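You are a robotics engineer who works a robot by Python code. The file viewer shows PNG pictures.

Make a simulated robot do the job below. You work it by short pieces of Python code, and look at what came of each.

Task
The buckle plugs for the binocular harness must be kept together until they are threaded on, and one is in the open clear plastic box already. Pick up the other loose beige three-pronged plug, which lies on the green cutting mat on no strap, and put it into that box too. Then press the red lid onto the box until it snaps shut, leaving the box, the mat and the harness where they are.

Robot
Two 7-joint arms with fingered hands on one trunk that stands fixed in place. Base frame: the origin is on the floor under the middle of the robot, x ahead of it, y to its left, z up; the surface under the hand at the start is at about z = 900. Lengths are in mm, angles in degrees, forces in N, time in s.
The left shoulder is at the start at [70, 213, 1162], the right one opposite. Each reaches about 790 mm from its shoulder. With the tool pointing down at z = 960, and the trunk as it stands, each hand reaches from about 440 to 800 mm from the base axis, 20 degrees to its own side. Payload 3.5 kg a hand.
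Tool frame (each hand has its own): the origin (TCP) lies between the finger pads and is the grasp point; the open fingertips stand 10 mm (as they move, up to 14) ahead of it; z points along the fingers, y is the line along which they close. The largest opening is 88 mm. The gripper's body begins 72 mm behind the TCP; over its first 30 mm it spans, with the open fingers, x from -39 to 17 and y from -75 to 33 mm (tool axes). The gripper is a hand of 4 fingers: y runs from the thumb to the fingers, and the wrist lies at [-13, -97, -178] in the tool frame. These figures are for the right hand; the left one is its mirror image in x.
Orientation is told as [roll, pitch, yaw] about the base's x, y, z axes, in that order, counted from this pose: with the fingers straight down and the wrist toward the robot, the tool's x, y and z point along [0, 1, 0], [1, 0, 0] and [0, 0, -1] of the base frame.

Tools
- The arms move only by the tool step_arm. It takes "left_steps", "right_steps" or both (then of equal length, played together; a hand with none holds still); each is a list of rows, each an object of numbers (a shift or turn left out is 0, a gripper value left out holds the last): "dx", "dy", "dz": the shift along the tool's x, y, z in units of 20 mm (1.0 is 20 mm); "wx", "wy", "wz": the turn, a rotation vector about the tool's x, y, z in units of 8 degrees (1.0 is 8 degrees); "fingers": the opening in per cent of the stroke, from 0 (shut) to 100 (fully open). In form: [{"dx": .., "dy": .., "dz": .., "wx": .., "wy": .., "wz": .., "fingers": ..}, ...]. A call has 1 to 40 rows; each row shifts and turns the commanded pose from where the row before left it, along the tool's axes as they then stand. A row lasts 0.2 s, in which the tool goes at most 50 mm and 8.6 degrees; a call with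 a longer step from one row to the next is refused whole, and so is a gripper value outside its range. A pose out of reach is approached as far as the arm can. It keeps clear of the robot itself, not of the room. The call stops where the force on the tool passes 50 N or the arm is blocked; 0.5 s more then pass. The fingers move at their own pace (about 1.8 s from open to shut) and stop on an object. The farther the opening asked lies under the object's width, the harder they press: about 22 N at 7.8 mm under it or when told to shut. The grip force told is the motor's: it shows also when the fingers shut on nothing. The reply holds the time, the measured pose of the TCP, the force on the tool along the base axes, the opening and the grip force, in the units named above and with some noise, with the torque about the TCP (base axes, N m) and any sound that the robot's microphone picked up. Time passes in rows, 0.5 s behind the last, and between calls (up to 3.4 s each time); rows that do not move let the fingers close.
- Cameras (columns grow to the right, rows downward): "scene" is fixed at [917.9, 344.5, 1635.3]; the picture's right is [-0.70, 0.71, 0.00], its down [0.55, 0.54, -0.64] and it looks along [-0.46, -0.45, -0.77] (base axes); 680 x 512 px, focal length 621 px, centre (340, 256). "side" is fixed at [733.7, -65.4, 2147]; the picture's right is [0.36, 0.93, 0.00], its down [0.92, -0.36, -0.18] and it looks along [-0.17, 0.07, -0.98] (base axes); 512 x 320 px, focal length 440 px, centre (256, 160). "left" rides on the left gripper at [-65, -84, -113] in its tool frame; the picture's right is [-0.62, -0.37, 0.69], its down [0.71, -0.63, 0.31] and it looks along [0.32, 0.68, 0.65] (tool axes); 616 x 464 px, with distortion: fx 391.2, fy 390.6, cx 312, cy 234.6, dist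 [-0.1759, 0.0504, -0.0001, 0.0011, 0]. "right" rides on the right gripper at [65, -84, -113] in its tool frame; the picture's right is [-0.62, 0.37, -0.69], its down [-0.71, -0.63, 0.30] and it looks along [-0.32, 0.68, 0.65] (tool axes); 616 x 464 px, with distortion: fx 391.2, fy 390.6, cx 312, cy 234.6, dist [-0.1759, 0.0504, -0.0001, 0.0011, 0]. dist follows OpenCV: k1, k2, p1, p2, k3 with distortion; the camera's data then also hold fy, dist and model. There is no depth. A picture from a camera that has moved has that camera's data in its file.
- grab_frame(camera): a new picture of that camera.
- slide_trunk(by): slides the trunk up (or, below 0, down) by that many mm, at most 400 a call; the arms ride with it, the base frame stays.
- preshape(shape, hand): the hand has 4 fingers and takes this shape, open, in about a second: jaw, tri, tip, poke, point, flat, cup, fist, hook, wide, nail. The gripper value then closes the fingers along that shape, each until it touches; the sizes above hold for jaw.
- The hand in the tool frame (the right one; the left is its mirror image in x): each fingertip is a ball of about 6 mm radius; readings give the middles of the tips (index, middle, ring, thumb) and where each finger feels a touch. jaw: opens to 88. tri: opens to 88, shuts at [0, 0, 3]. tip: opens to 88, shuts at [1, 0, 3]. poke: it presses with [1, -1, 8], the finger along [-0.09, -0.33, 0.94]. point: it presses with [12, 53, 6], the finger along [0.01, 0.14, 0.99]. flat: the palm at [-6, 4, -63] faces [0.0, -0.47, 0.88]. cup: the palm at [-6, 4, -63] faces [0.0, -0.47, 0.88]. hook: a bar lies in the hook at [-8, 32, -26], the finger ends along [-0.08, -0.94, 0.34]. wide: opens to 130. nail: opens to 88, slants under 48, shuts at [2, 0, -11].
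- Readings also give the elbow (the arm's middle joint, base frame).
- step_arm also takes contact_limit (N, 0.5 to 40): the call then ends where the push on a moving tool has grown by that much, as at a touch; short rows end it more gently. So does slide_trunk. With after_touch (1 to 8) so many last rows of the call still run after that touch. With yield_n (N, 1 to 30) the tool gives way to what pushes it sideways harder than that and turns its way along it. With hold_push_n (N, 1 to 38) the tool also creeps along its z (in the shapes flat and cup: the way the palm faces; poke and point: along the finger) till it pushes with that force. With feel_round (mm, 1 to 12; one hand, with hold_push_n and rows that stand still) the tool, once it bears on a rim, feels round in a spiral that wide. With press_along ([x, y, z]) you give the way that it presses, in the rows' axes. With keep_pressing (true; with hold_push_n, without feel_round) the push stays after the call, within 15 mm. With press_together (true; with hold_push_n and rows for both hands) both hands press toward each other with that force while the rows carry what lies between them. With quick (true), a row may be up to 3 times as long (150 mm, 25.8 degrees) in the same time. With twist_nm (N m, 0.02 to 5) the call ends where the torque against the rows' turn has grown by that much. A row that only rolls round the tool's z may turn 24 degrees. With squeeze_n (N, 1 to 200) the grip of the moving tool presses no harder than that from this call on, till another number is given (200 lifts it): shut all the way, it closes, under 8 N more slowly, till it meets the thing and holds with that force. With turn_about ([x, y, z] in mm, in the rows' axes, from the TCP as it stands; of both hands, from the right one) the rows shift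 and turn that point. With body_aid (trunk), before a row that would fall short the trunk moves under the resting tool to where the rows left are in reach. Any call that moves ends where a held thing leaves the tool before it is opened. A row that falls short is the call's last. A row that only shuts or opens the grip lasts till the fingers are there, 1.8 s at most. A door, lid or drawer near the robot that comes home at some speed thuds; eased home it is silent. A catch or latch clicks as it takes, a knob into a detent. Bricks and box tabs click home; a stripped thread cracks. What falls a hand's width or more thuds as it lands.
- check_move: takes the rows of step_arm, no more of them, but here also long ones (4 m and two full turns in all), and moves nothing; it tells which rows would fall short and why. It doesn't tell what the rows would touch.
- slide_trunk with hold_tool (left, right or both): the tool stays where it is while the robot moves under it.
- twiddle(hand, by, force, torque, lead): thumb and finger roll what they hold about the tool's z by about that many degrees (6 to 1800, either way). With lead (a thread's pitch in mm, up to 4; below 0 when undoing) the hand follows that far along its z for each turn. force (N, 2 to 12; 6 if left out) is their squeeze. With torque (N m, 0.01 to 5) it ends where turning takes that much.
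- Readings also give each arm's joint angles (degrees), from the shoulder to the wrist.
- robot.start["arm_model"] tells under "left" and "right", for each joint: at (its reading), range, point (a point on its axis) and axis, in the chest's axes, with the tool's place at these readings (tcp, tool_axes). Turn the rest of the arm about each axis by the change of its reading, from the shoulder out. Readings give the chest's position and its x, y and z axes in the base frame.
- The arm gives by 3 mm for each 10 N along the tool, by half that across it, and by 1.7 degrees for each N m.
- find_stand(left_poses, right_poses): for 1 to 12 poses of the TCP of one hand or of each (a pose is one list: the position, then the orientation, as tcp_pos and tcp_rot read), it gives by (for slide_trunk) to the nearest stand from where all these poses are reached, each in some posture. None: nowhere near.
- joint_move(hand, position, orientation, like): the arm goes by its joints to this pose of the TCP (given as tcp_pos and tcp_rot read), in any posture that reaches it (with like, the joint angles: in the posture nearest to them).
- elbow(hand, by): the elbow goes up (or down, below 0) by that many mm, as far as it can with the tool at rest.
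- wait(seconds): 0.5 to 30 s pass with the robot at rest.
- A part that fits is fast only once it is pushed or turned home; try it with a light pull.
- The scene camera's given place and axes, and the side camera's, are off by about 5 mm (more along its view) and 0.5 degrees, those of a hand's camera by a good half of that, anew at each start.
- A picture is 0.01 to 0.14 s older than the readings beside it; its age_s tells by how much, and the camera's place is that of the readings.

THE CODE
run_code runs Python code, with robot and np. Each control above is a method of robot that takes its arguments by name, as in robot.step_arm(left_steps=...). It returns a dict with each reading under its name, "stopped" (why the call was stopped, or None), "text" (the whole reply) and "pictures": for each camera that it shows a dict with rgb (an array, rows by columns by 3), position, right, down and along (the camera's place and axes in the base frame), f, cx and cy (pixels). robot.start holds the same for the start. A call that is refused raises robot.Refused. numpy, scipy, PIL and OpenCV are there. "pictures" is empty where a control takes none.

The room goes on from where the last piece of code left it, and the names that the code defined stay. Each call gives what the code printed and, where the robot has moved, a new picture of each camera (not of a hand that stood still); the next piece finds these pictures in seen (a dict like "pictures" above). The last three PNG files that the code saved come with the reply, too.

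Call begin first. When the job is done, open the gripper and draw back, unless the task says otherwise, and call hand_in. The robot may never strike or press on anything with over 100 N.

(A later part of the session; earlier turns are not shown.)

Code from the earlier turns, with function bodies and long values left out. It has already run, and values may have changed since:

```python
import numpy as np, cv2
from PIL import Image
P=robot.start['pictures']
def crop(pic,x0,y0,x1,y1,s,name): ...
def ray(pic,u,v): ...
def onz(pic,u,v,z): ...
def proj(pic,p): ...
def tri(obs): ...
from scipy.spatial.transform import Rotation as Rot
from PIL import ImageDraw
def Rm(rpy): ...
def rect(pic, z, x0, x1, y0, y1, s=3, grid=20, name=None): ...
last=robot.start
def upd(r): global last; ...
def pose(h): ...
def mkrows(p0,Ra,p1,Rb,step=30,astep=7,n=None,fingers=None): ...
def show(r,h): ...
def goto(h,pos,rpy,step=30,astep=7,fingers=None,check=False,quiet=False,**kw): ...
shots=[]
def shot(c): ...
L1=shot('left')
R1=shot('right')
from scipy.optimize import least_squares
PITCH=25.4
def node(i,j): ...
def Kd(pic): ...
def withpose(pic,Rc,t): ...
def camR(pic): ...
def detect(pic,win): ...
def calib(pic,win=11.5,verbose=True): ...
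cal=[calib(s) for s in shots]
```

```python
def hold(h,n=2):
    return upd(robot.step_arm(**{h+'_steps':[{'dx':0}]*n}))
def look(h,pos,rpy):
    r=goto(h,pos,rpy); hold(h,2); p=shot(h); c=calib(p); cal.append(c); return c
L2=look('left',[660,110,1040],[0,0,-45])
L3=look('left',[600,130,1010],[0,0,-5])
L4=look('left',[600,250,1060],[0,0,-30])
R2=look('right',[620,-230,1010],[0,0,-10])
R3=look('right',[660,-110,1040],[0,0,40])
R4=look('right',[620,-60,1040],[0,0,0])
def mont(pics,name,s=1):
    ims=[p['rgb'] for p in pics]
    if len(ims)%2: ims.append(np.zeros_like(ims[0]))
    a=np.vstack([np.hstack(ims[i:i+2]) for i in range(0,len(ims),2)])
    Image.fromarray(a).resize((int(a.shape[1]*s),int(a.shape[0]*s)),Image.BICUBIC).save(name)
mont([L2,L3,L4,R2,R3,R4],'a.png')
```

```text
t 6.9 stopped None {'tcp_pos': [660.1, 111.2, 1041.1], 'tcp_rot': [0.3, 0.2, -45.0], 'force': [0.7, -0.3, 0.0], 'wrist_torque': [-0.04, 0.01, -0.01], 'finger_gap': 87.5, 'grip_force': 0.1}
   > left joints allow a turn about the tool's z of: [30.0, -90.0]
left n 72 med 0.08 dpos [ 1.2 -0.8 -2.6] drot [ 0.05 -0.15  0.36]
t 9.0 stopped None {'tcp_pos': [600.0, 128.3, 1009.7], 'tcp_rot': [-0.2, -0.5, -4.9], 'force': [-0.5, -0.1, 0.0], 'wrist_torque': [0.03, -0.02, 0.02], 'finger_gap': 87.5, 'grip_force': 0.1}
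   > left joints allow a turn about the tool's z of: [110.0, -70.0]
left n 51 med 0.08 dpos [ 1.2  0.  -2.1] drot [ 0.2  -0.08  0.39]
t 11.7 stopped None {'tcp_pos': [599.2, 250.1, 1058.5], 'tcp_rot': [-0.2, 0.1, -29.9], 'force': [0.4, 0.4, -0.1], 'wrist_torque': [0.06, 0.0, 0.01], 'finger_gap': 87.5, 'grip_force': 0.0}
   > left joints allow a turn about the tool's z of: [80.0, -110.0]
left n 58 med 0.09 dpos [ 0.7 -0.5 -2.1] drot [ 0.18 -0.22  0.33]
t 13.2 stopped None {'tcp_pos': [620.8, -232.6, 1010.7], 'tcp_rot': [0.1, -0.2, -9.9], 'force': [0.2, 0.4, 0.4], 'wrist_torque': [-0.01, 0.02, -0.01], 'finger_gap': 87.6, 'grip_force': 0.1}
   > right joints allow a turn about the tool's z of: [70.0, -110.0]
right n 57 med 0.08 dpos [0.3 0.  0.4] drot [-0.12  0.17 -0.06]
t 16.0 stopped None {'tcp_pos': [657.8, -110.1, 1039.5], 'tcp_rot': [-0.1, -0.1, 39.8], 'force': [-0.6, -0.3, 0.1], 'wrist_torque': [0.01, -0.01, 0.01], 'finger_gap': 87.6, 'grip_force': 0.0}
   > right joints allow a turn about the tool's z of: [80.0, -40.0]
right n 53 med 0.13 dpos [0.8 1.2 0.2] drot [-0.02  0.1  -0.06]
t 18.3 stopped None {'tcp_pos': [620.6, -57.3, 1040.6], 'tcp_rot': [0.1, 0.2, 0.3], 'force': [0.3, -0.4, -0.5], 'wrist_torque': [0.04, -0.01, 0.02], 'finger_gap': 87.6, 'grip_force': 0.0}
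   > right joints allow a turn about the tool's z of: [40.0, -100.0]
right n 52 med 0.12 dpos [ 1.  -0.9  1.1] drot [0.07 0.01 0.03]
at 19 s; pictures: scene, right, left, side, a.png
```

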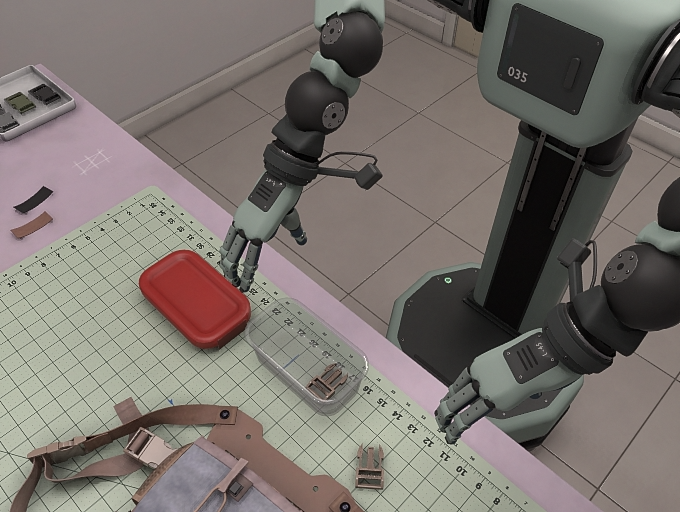

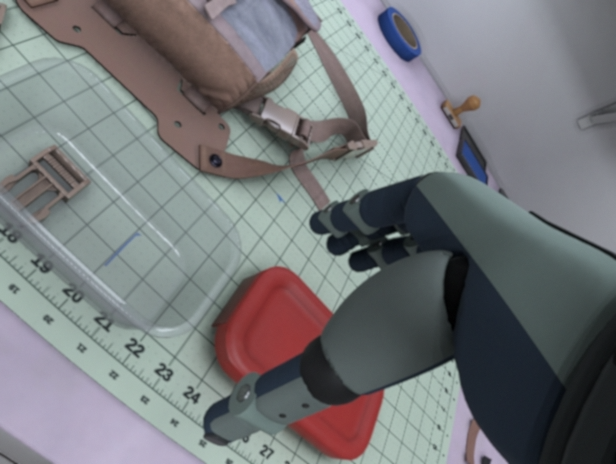

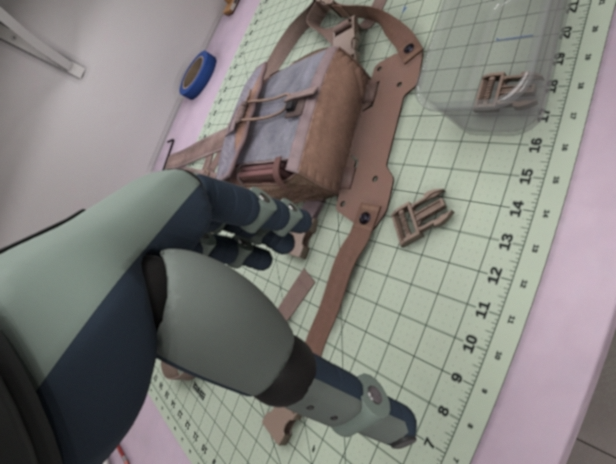

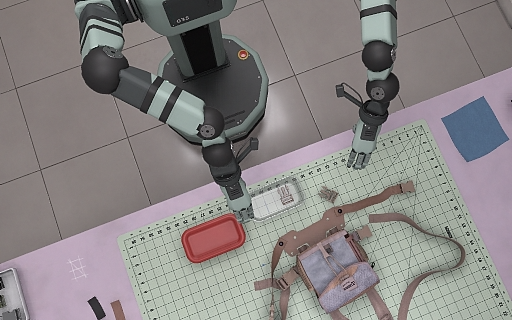

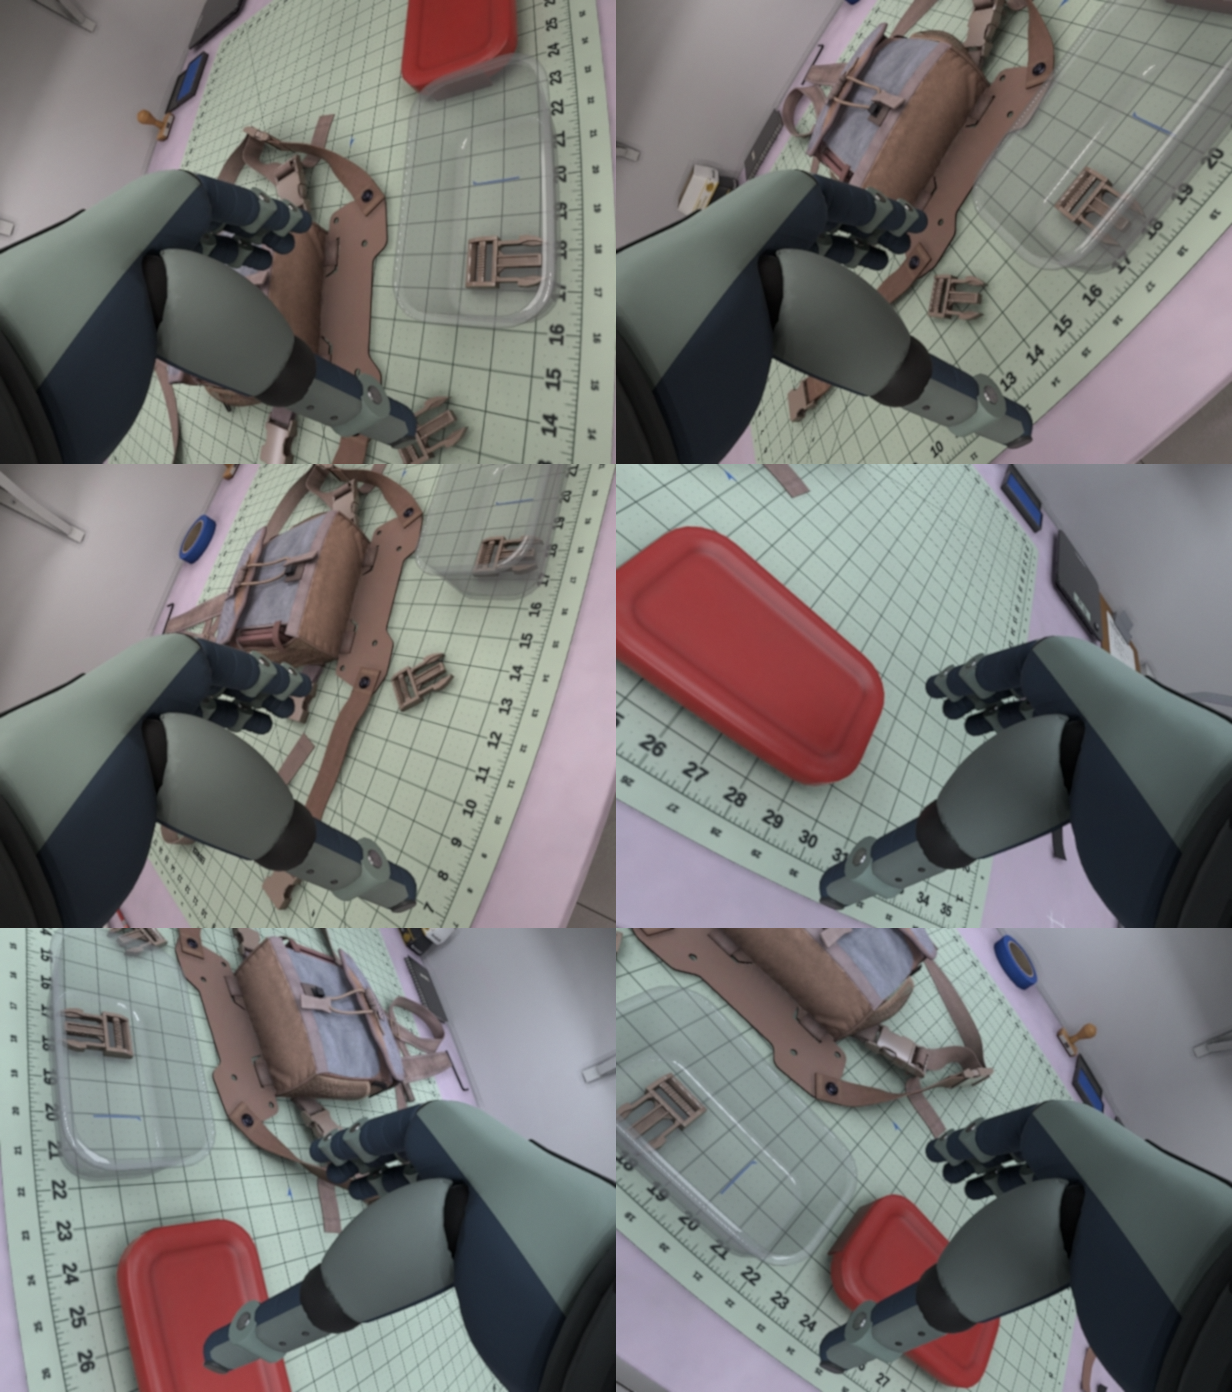

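```python
def handeye(cal):
    hs=[c for c in cal if c['cam'] in('left','right')]
    C0=np.array([660,0,900.])
    def f(z):
        res=[]
        Rmat=Rot.from_rotvec([0,0,np.radians(z[3])]).as_matrix()
        for c in hs:
            m=z[4:10] if c['cam']=='left' else z[10:16]
            raw=c['raw'];Rr=camR(raw)
            Rt=Rr@Rot.from_rotvec(np.radians(m[3:])).as_matrix();pt=raw['position']+Rr@m[:3]
            Rb=Rmat@camR(c);pb=Rmat@(c['position']-C0)+C0+z[:3]
            res+=list((pb-pt)/0.5)+list(np.degrees(Rot.from_matrix(Rb@Rt.T).as_rotvec())/0.08)
        for m in (z[4:10],z[10:16]): res+=list(m[:3]/2.)+list(m[3:]/0.3)
        return np.array(res)
    r=least_squares(f,np.zeros(16));cov=np.linalg.inv(r.jac.T@r.jac)
    print('mat',r.x[:4].round(2),np.sqrt(np.diag(cov))[:4].round(2));print('L',r.x[4:10].round(2),'R',r.x[10:].round(2),'rms',np.sqrt(np.mean(r.fun**2)))
    return r.x
HE=handeye(cal)
S0=cal[2]
ims=[rect(c,945,580,720,-80,120,3.5) for c in (S0,L2,L3,R3,R4,cal[3])]
def mont2(ims,name,nc=2):
    a=[np.array(i) for i in ims]
    while len(a)%nc:a.append(np.zeros_like(a[0]))
    Image.fromarray(np.vstack([np.hstack(a[i:i+nc]) for i in range(0,len(a),nc)])).save(name)
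mont2(ims,'a.png')
```

```text
mat [ 1.04 -0.12  0.66 -0.13] [0.46 0.51 1.42 0.11]
L [-0.12 -0.05  2.85 -0.22 -0.26 -0.08] R [ 1.73 -1.31 -0.11 -0.17 -0.01  0.03] rms 0.9007531570959031
at 19 s; pictures: a.png
```

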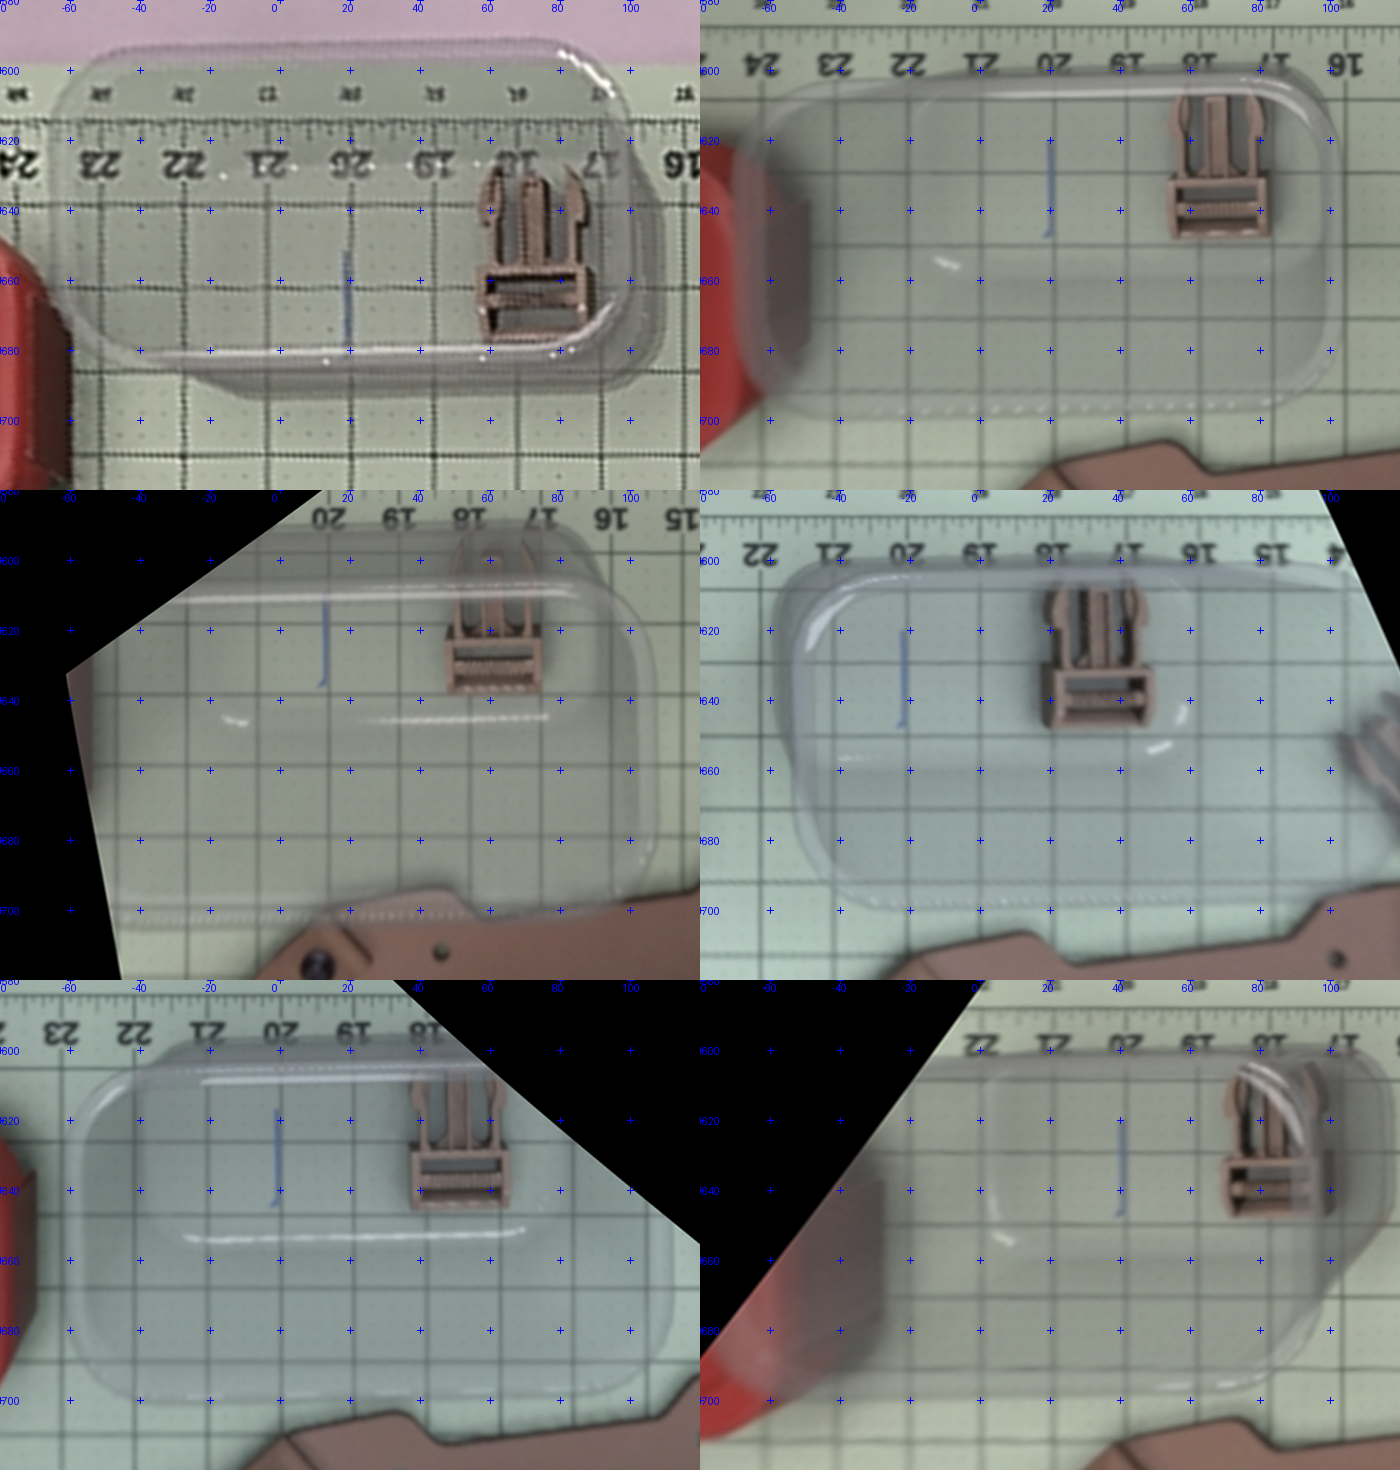

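```python
def enh(im,k=2.5):
    a=np.array(im).astype(np.float32);m=cv2.GaussianBlur(a,(0,0),25);return np.clip((a-m)*k+0.5*m+70,0,255).astype(np.uint8)
ims=[enh(rect(c,957,590,710,-80,120,3.5,grid=10)) for c in (S0,L2,L3,R3,R4,cal[3])]
mont2(ims,'a.png')
ims=[rect(c,918,620,760,-280,-70,3.3,grid=20) for c in (S0,cal[1],cal[4],R2,R3,R4)]
mont2(ims,'b.png')
```

```text
at 19 s; pictures: a.png, b.png
```

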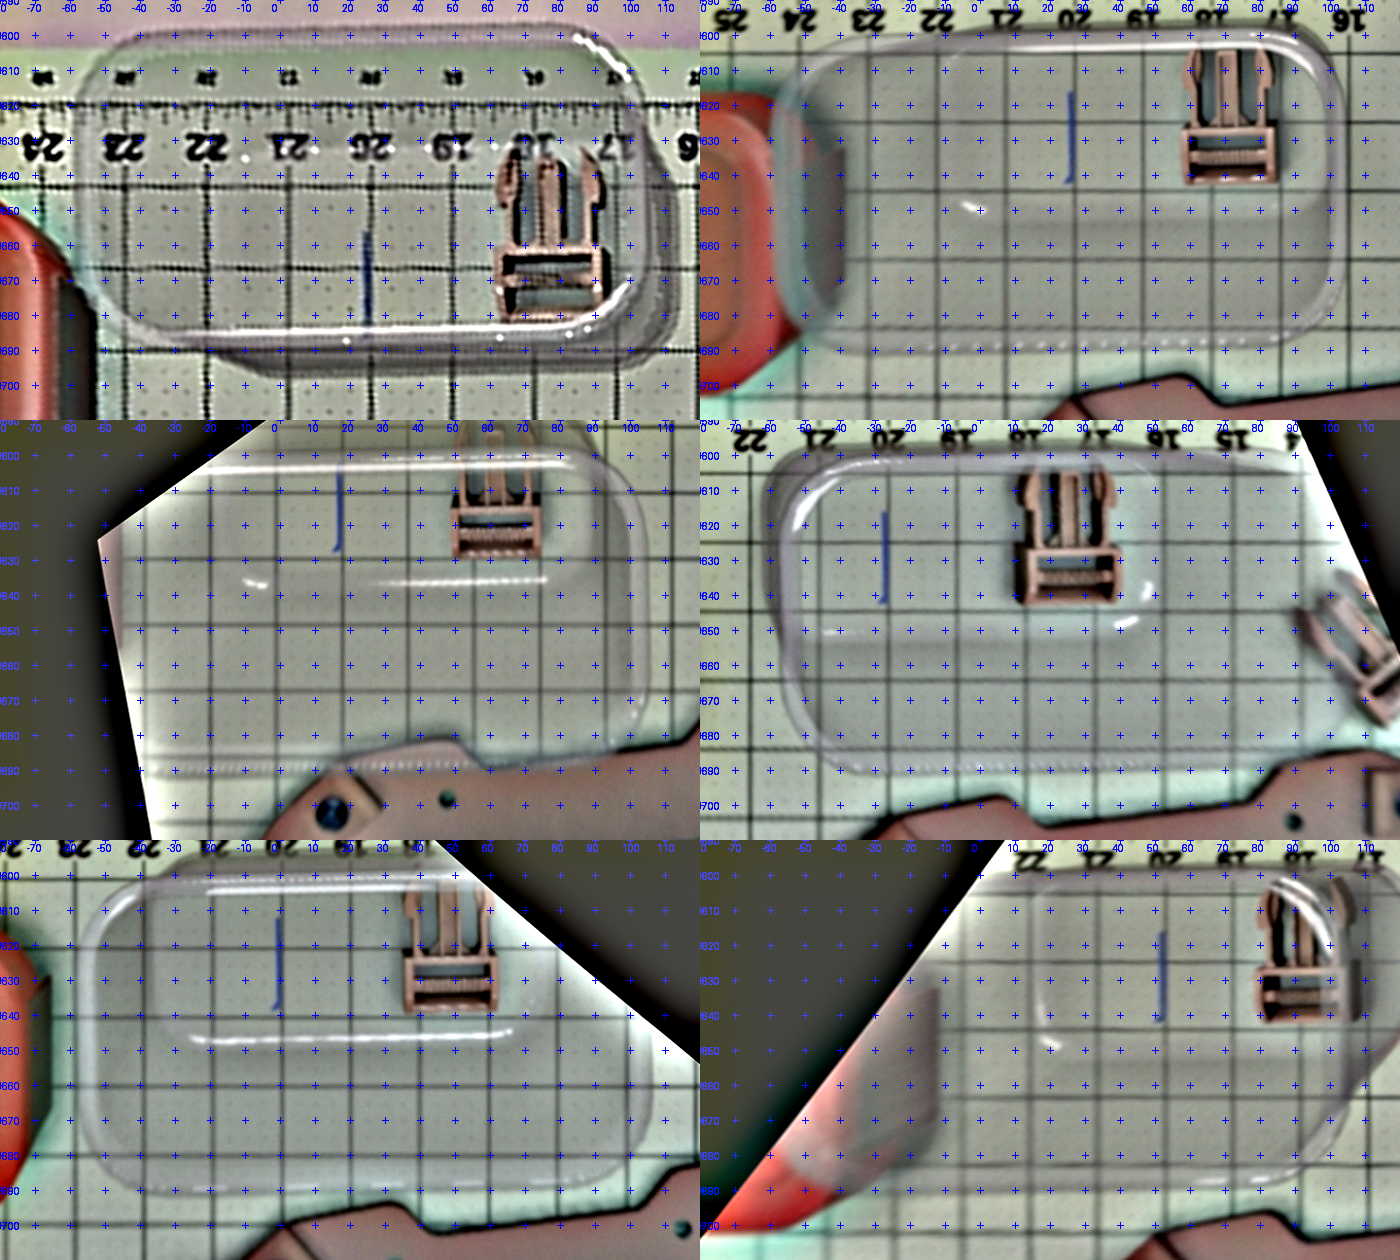

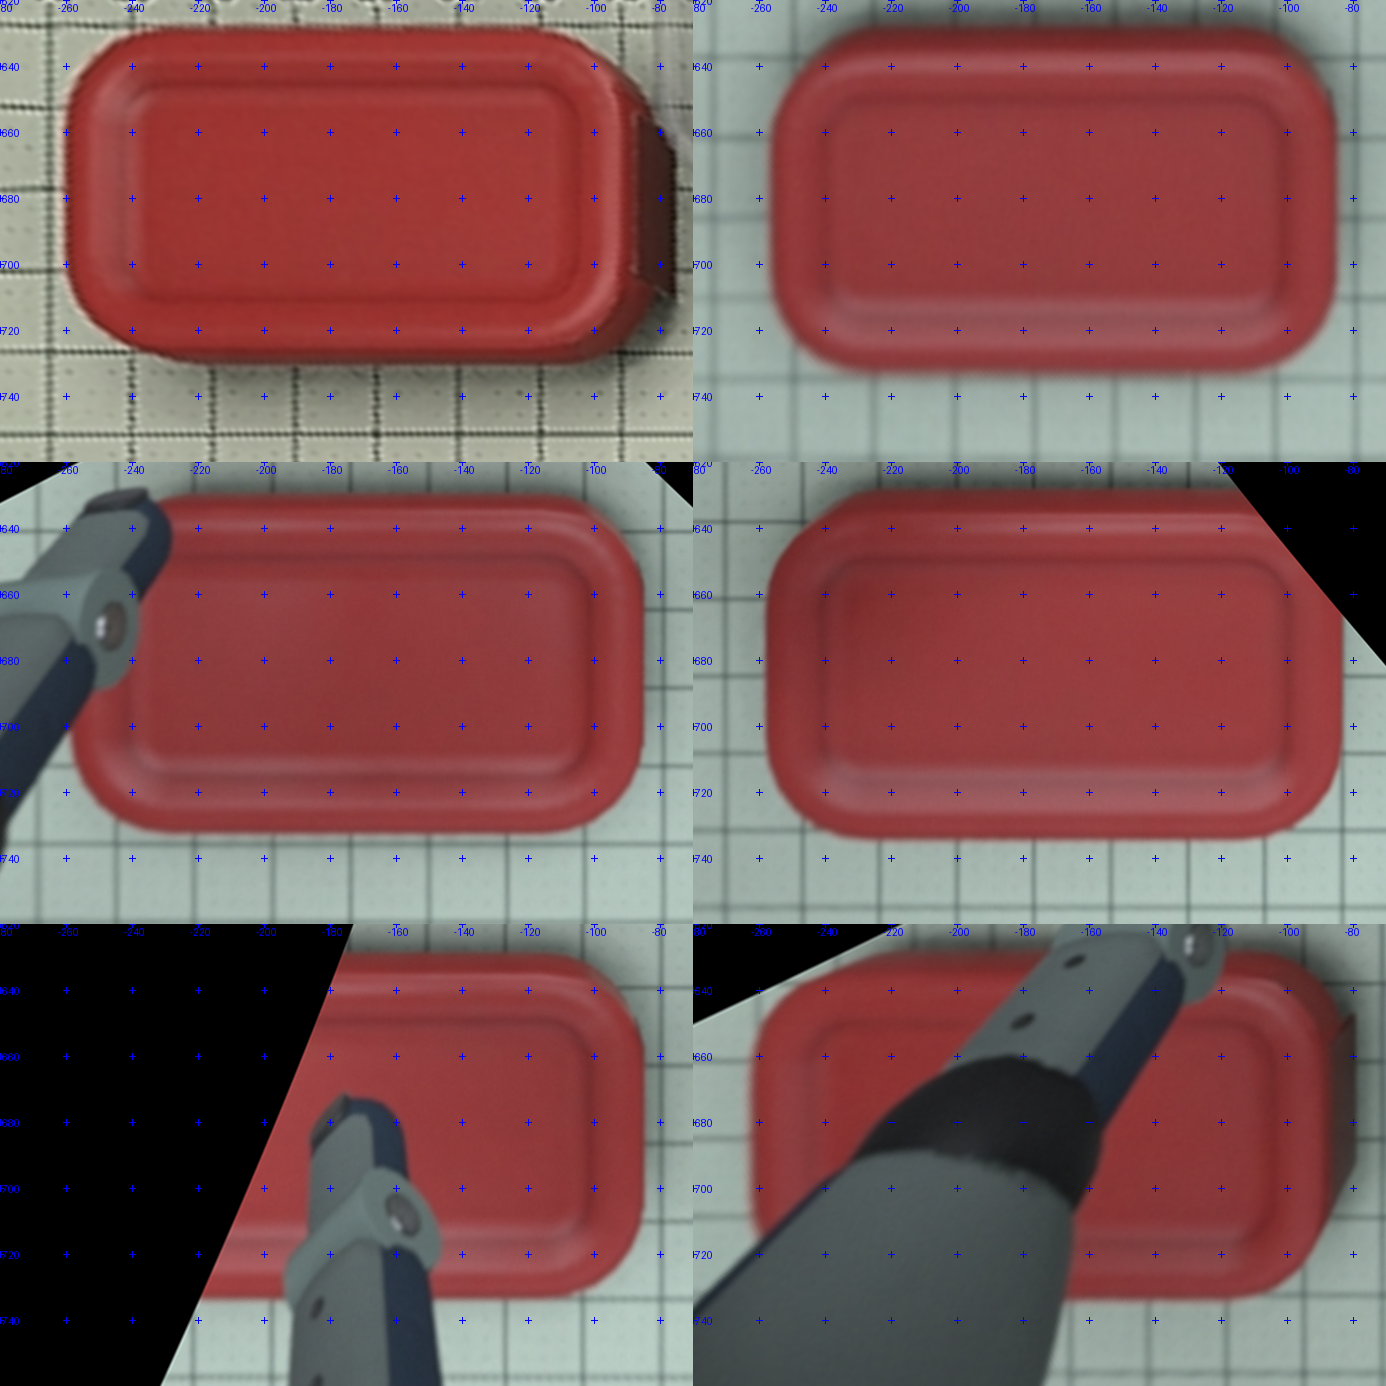

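```python
ims=[rect(c,906,640,730,125,215,5,grid=10) for c in (S0,cal[0],cal[3],L2,L3,L4)]
mont2(ims,'a.png',3)
print(onz(S0,130,140,898),onz(S0,600,500,898))
r=upd(robot.preshape(shape='nail',hand='left'));show(r,'left');print(r['left_fingertips'])
r=upd(robot.step_arm(left_steps=[{'fingers':52}]));show(r,'left');print(r['left_fingertips'])
```

```text
[ 539.66908179 -552.32518294  898.        ] [521.93452595 389.8536685  898.        ]
t 20.2 stopped None {'tcp_pos': [599.8, 250.9, 1058.0], 'tcp_rot': [-0.3, 0.1, -29.9], 'force': [0.5, 0.2, 0.0], 'wrist_torque': [0.02, -0.01, -0.01], 'finger_gap': 87.5, 'grip_force': 0.0}
[[-1.3, 48.5, 1.8], [6.8, -2.5, -37.6], [21.6, -5.9, -42.8], [0.3, -49.4, 0.8]]
t 21.9 stopped None {'tcp_pos': [599.8, 250.9, 1058.0], 'tcp_rot': [-0.3, 0.1, -29.9], 'force': [-0.2, 0.2, -0.2], 'wrist_torque': [0.01, 0.0, 0.0], 'finger_gap': 44.6, 'grip_force': 0.0}
   > left joints allow a turn about the tool's z of: [80.0, -110.0]
[[0.6, 28.1, -11.1], [7.2, -3.7, -40.1], [21.2, -7.0, -46.9], [0.1, -28.7, -11.0]]
at 22 s; pictures: scene, left, side, a.png
```

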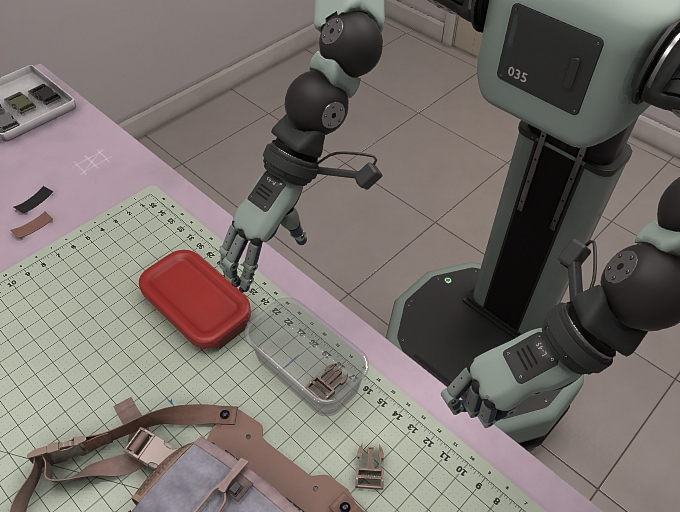

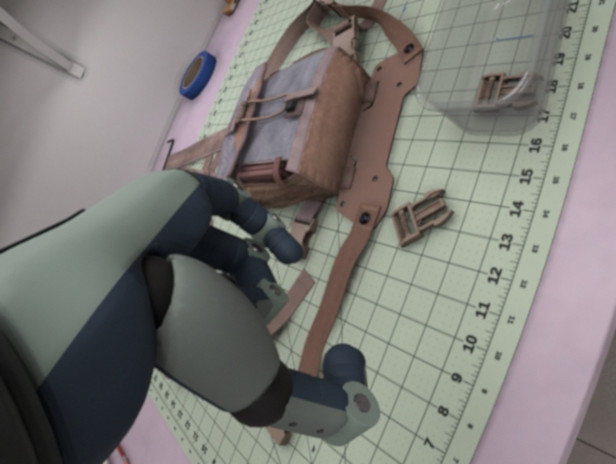

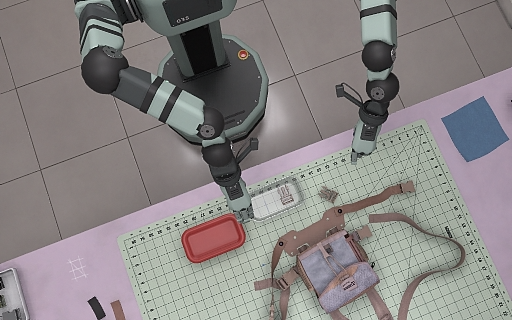

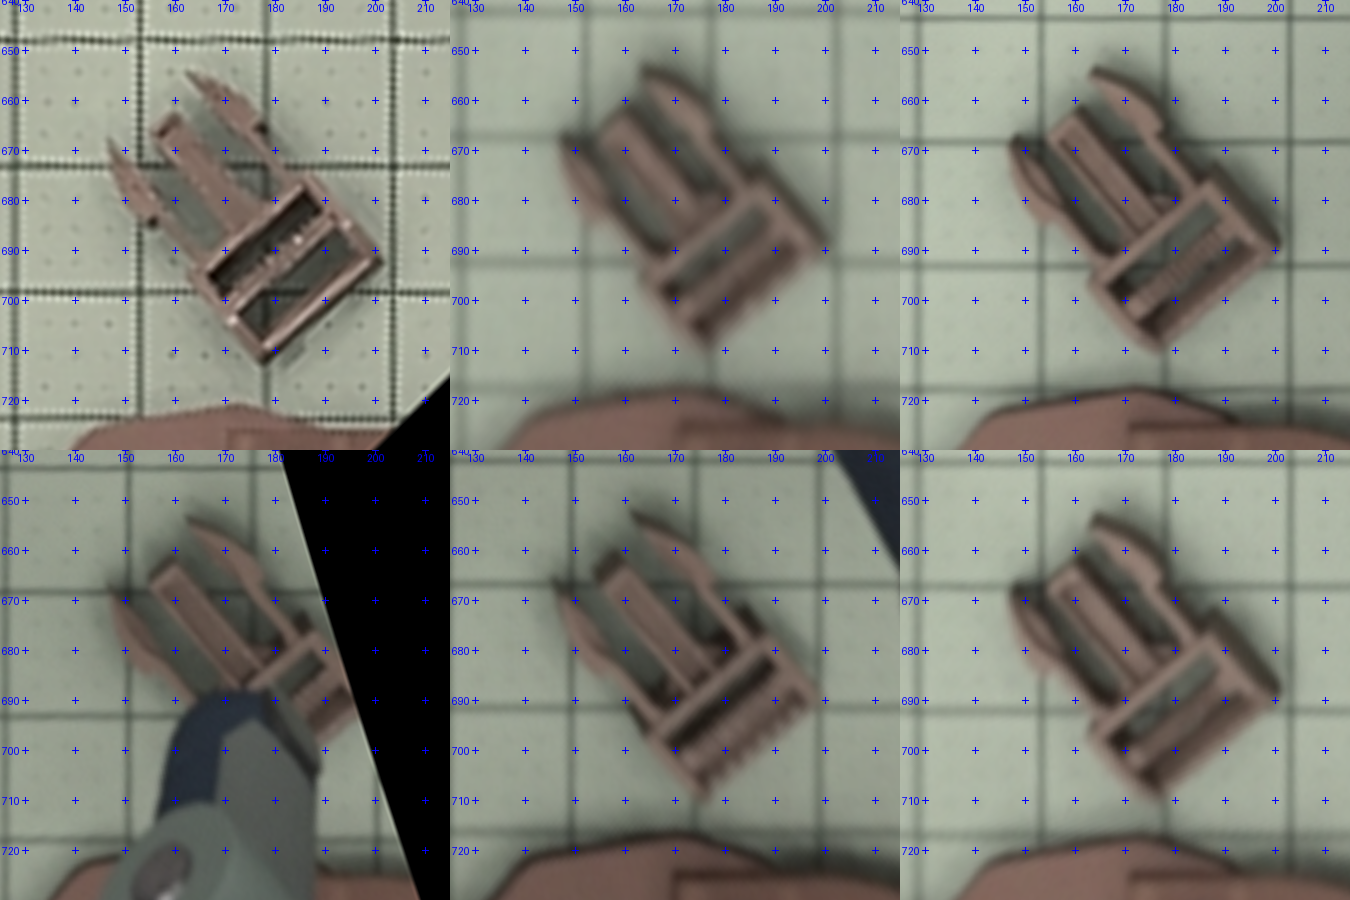

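```python
def m2b(p):
    C0=np.array([660,0,900.]);return Rot.from_rotvec([0,0,np.radians(HE[3])]).as_matrix()@(np.array(p,float)-C0)+C0+HE[:3]
def b2m(p):
    C0=np.array([660,0,900.]);return Rot.from_rotvec([0,0,-np.radians(HE[3])]).as_matrix()@(np.array(p,float)-C0-HE[:3])+C0
goto('right',[580,-200,1120],[0,0,20])
goto('left',[640,200,1110],[0,0,-45])
r=upd(robot.slide_trunk(by=-70));show(r,'left');show(r,'right')
G=m2b([689.5,179.2,900]);print(G)
goto('left',[G[0],G[1],895],[0,0,-50.5],check=True)
goto('left',[G[0],G[1],935],[0,0,-50.5],step=20)
r=hold('left',3);show(r,'left');print(r['left_fingertips'],r['left_joint angles'],r['left_elbow'],r['chest position'])
L5=calib(shot('left'));cal.append(L5)
```

```text
t 23.8 stopped None {'tcp_pos': [579.1, -199.7, 1121.7], 'tcp_rot': [0.0, -0.1, 20.2], 'force': [0.5, -0.7, 0.6], 'wrist_torque': [0.02, -0.01, 0.0], 'finger_gap': 87.6, 'grip_force': 0.1}
   > right joints allow a turn about the tool's z of: [100.0, -100.0]
t 24.9 stopped None {'tcp_pos': [638.4, 196.9, 1108.1], 'tcp_rot': [0.0, 0.4, -44.9], 'force': [0.3, -0.4, -0.6], 'wrist_torque': [0.01, -0.03, -0.01], 'finger_gap': 45.0, 'grip_force': 0.1}
   > left joints allow a turn about the tool's z of: [30.0, -100.0]
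t 26.3 stopped None {'tcp_pos': [639.2, 196.7, 1038.9], 'tcp_rot': [0.1, 0.3, -45.0], 'force': [0.1, -0.7, 0.5], 'wrist_torque': [0.01, -0.03, 0.0], 'finger_gap': 45.0, 'grip_force': 0.0}
t 26.3 stopped None {'tcp_pos': [578.6, -199.1, 1051.3], 'tcp_rot': [-0.1, -0.1, 19.9], 'force': [-0.5, -1.0, -0.1], 'wrist_torque': [-0.01, -0.01, -0.02], 'finger_gap': 87.6, 'grip_force': 0.0}
[690.94832527 179.01430736 900.66202522]
every row is in reach
left fingertips at the last pose, as now bent (base frame): [[708.0, 157.0, 905.0], [694.0, 187.0, 933.0], [703.0, 198.0, 940.0], [672.0, 203.0, 905.0]]
t 28.6 stopped None {'tcp_pos': [690.9, 178.4, 935.0], 'tcp_rot': [-0.3, -0.3, -50.4], 'force': [-0.1, -0.1, 0.2], 'wrist_torque': [0.01, -0.06, 0.01], 'finger_gap': 45.0, 'grip_force': 0.1}
   > left joints allow a turn about the tool's z of: [10.0, -90.0]
t 29.3 stopped None {'tcp_pos': [690.8, 178.1, 934.7], 'tcp_rot': [-0.3, -0.3, -50.4], 'force': [0.2, 0.7, 0.5], 'wrist_torque': [0.0, 0.0, 0.01], 'finger_gap': 45.0, 'grip_force': 0.0}
   > left joints allow a turn about the tool's z of: [10.0, -90.0]
[[-1.7, 29.3, -11.2], [7.3, -2.4, -39.5], [20.9, -5.8, -45.9], [0.1, -28.7, -11.0]] [109.4, 17.5, 41.6, 41.9, 20.1, -49.0, -77.1] [349.7, 283.9, 1164.9] [4.2, 0.2, 1091.4]
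left n 34 med 0.16 dpos [ 0.2 -1.9 -2.7] drot [ 0.03 -0.2   0.37]
at 29 s; pictures: scene, right, left, side
```

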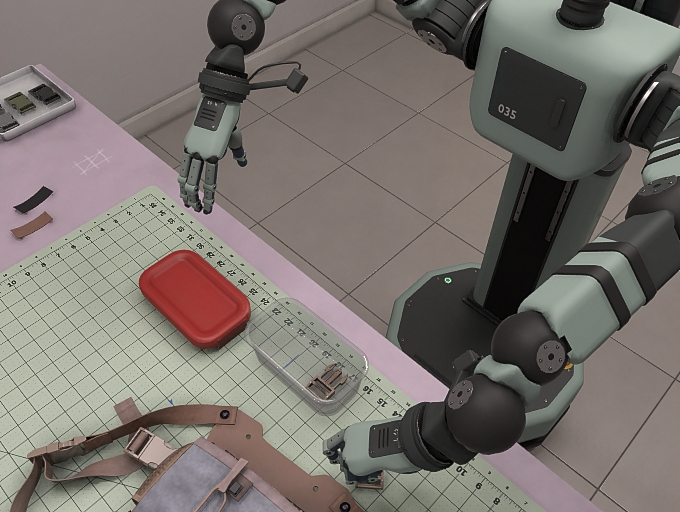

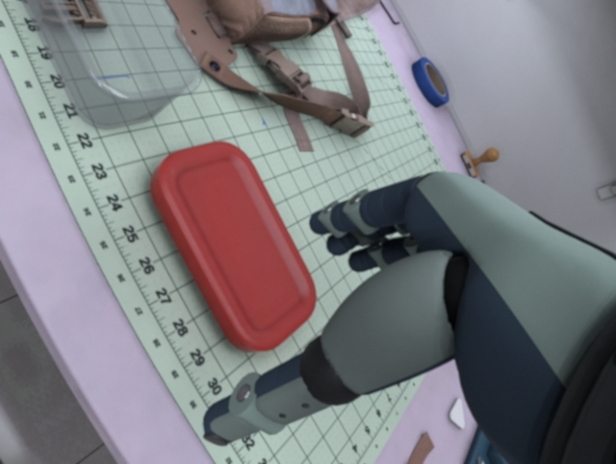

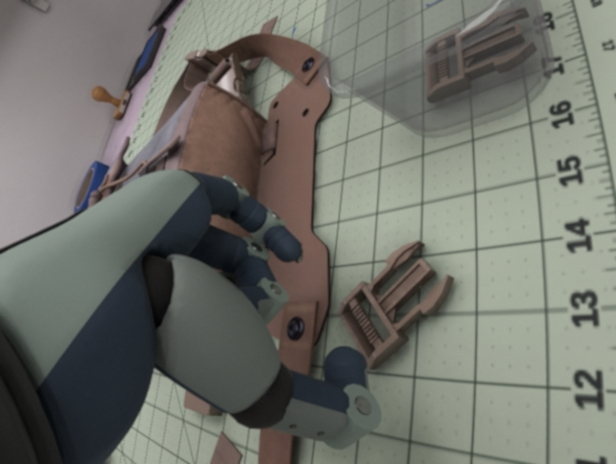

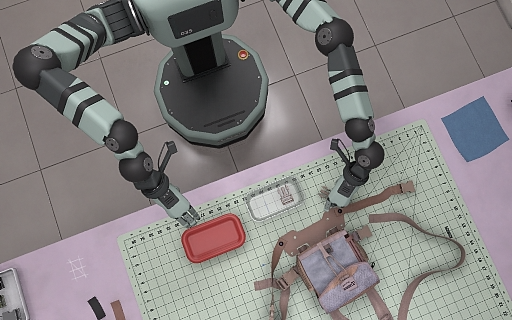

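```python
def corr(raw):
    m=HE[4:10] if raw['cam']=='left' else HE[10:16];Rr=camR(raw)
    return withpose(raw,Rr@Rot.from_rotvec(np.radians(m[3:])).as_matrix(),raw['position']+Rr@m[:3])
def mark(pic,pts,box,s,name,col=(255,255,0)):
    x0,y0,x1,y1=box
    im=Image.fromarray(pic['rgb'][y0:y1,x0:x1]).resize(((x1-x0)*s,(y1-y0)*s),Image.BICUBIC);d=ImageDraw.Draw(im)
    if len(pts):
        for u,v in proj(pic,pts):
            u=(u-x0+.5)*s;v=(v-y0+.5)*s;d.ellipse([u-2,v-2,u+2,v+2],outline=col)
    if name: im.save(name)
    return im
goto('left',[G[0],G[1],906],[0,0,-50.5],step=8,contact_limit=3)
r=hold('left',3);show(r,'left')
p=shot('left');p0,Ra=pose('left')
tips=[p0+Ra@np.array(t) for t in r['left_fingertips']];print(np.round(tips,1))
mark(corr(p),[tips[0],tips[3],tips[0]-[0,0,10],tips[3]-[0,0,10],G+[0,0,8]],(220,180,480,464),4,'a.png')
```

```text
t 30.9 stopped None {'tcp_pos': [691.1, 181.1, 905.2], 'tcp_rot': [0.2, 0.3, -50.5], 'force': [-0.2, -0.4, -0.4], 'wrist_torque': [0.02, 0.01, -0.01], 'finger_gap': 45.0, 'grip_force': 0.1}
   > left joints allow a turn about the tool's z of: [10.0, -90.0]
t 31.6 stopped None {'tcp_pos': [691.2, 181.2, 905.6], 'tcp_rot': [0.2, 0.3, -50.5], 'force': [0.1, -0.5, -0.1], 'wrist_torque': [0.01, 0.0, 0.0], 'finger_gap': 45.0, 'grip_force': 0.0}
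   > left joints allow a turn about the tool's z of: [10.0, -90.0]
[[708.5 157.4 916.6]
 [695.3 187.4 945.1]
 [703.7 198.7 951.6]
 [673.  203.3 916.8]]
at 32 s; pictures: scene, left, side, a.png
```

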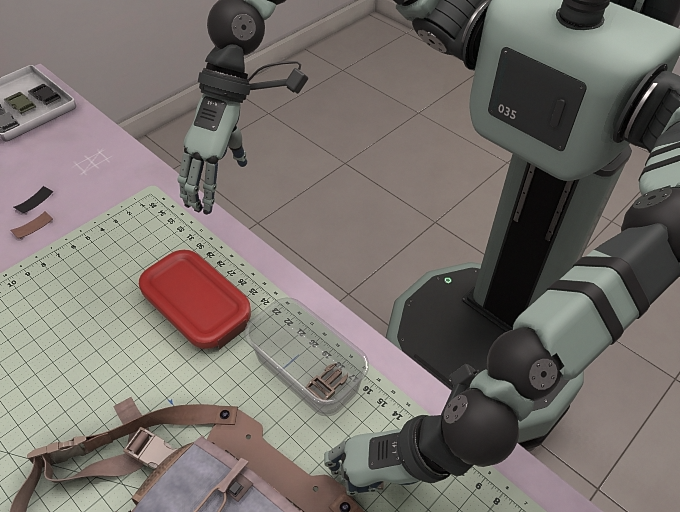

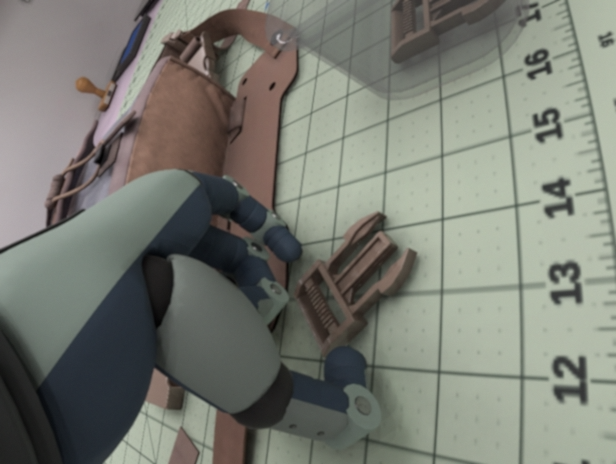

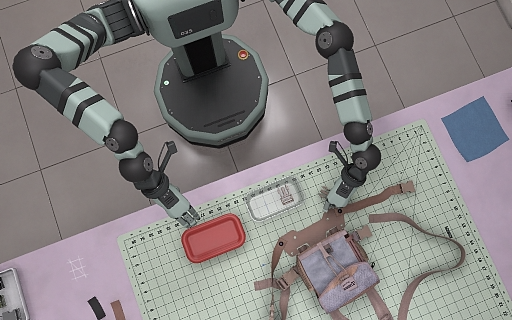

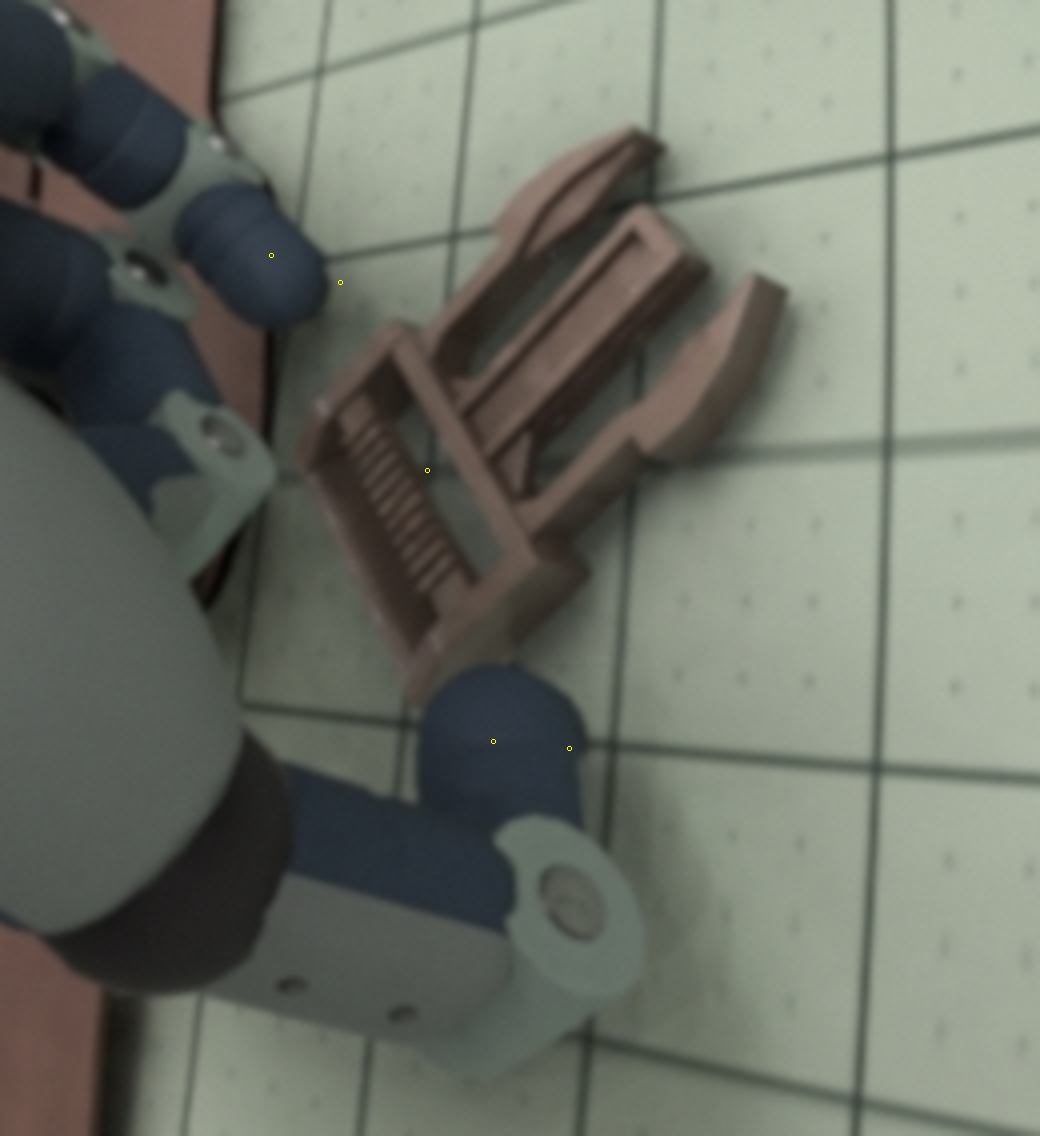

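```python
pc=corr(p)
def ontool(pic,h,u,v,xt):
    p0,Ra=pose(h);o,d=ray(pic,u,v);o=Ra.T@(o-p0);d=Ra.T@d;return (o+d*(xt-o[0])/d[0]).round(1)
print('thumb joint',ontool(pc,'left',363,405,-7),'outer',ontool(pc,'left',342,448,-5),ontool(pc,'left',381,415,-7),'index joint',ontool(pc,'left',274,216,-8),ontool(pc,'left',235,184,-9))
r=goto('left',[G[0],G[1]+1,892],[0.2,0.3,-50.5],step=2,contact_limit=2)
r=upd(robot.step_arm(left_steps=[{'dz':0}]*3,hold_push_n=3));show(r,'left')
r=upd(robot.step_arm(left_steps=[{'fingers':0}]+[{'dz':0}]*6,hold_push_n=3,squeeze_n=5));show(r,'left');print(r['left_fingertips'])
```

```text
thumb joint [ -7.  -47.7 -22. ] outer [ -5.  -57.9 -35.1] [ -7.  -50.8 -16.1] index joint [ -8.   35.1 -21.2] [ -9.   45.4 -38.3]
t 33.4 stopped stopped in row 7 (left hand): the force on the tool changed by as much as was asked; the commanded pose now lies on the row's line, as far along as the tool got {'tcp_pos': [692.7, 181.0, 897.5], 'tcp_rot': [0.2, 0.3, -50.5], 'force': [0.8, -0.4, 1.2], 'wrist_torque': [-0.04, 0.01, 0.01], 'finger_gap': 44.9, 'grip_force': 0.0}
   > left joints allow a turn about the tool's z of: [10.0, -90.0]
   > stopped in row 7 (left hand): the force on the tool changed by as much as was asked; the commanded pose now lies on the row's line, as far along as the tool got
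t 34.5 stopped None {'tcp_pos': [692.3, 180.8, 897.3], 'tcp_rot': [0.3, 0.2, -50.5], 'force': [-0.3, -0.7, 3.9], 'wrist_torque': [0.03, -0.05, -0.02], 'finger_gap': 44.8, 'grip_force': 0.1}
   > left joints allow a turn about the tool's z of: [10.0, -90.0]
t 36.4 stopped None {'tcp_pos': [691.9, 180.8, 897.0], 'tcp_rot': [0.2, 0.3, -50.5], 'force': [-0.2, -0.8, 3.0], 'wrist_torque': [-0.04, 0.0, 0.02], 'finger_gap': 29.0, 'grip_force': 5.0}
   > left joints allow a turn about the tool's z of: [10.0, -90.0]
[[-2.2, 20.0, -11.2], [6.8, -2.8, -45.8], [20.2, -5.6, -50.3], [-0.6, -22.5, -11.5]]
at 36 s; pictures: scene, left, side
```

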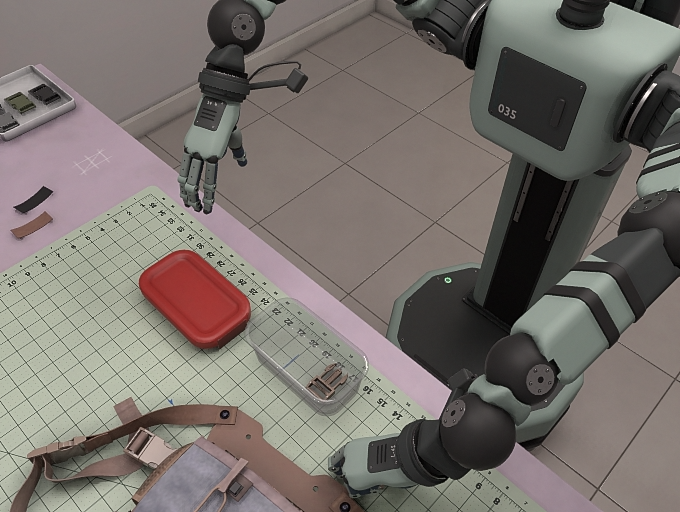

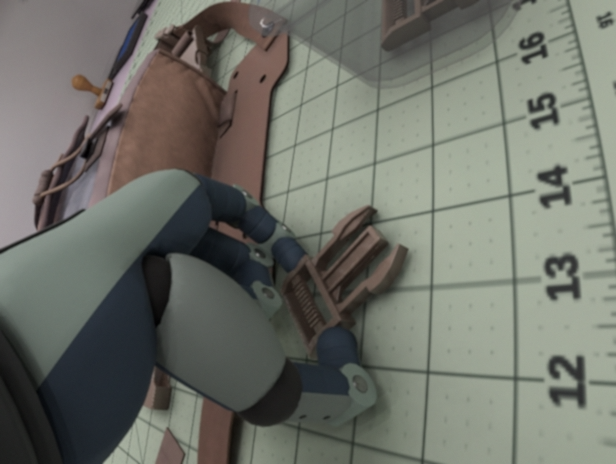

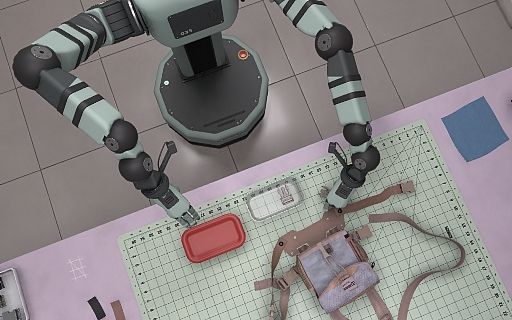

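```python
r=upd(robot.step_arm(left_steps=[{'dz':-0.2}]*2+[{'dz':-0.4}]*5));show(r,'left');print(r['text'])
```

```text
t 38.5 stopped None {'tcp_pos': [691.8, 179.9, 942.4], 'tcp_rot': [0.2, 0.3, -50.5], 'force': [1.0, -0.4, 0.4], 'wrist_torque': [-0.01, 0.01, 0.01], 'finger_gap': 28.0, 'grip_force': 5.3}
   > left joints allow a turn about the tool's z of: [10.0, -90.0]
t: 38.5
left_tcp_pos: [691.8, 179.9, 942.4]
left_tcp_rot: [0.2, 0.3, -50.5]
left_force: [1.0, -0.4, 0.4]
left_wrist_torque: [-0.01, 0.01, 0.01]
left_finger_gap: 28.0
left_grip_force: 5.3
left_shape: nail
left_fingertips: [[-2.2, 20.0, -11.2], [6.3, -2.9, -47.1], [20.8, -3.8, -54.4], [-1.1, -21.5, -11.0]]
left_touch: [[-0.8, 16.3, -9.9], -, -, [0.3, -16.7, -8.9]]
left_joint angles: [110.5, 16.8, 39.8, 41.6, 19.3, -50.0, -75.8]
left_elbow: [347.6, 283.0, 1171.8]
right_tcp_pos: [579.9, -201.3, 1050.2]
right_tcp_rot: [-0.1, 0.0, 19.9]
right_force: [0.1, 0.0, 0.0]
right_wrist_torque: [-0.03, -0.03, 0.0]
right_finger_gap: 87.6
right_grip_force: 0.0
right_shape: jaw
right_fingertips: [[4.7, 49.1, 2.4], [-9.0, 50.3, 2.3], [-23.0, 49.9, -0.2], [-0.5, -49.9, 1.4]]
right_joint angles: [145.2, 32.6, 40.5, 92.0, 40.3, -21.2, -45.4]
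right_elbow: [237.6, -354.5, 1292.0]
left joints allow a turn about the tool's z of: [10.0, -90.0]
trunk travel left (down, up): [-655.0, 185.0]
chest position: [4.8, -1.3, 1092.1]
chest axes: [[1.0, 0.0, -0.004], [0.0, 1.0, 0.0002], [0.004, -0.0002, 1.0]]
at 38 s; pictures: scene, left, side
```

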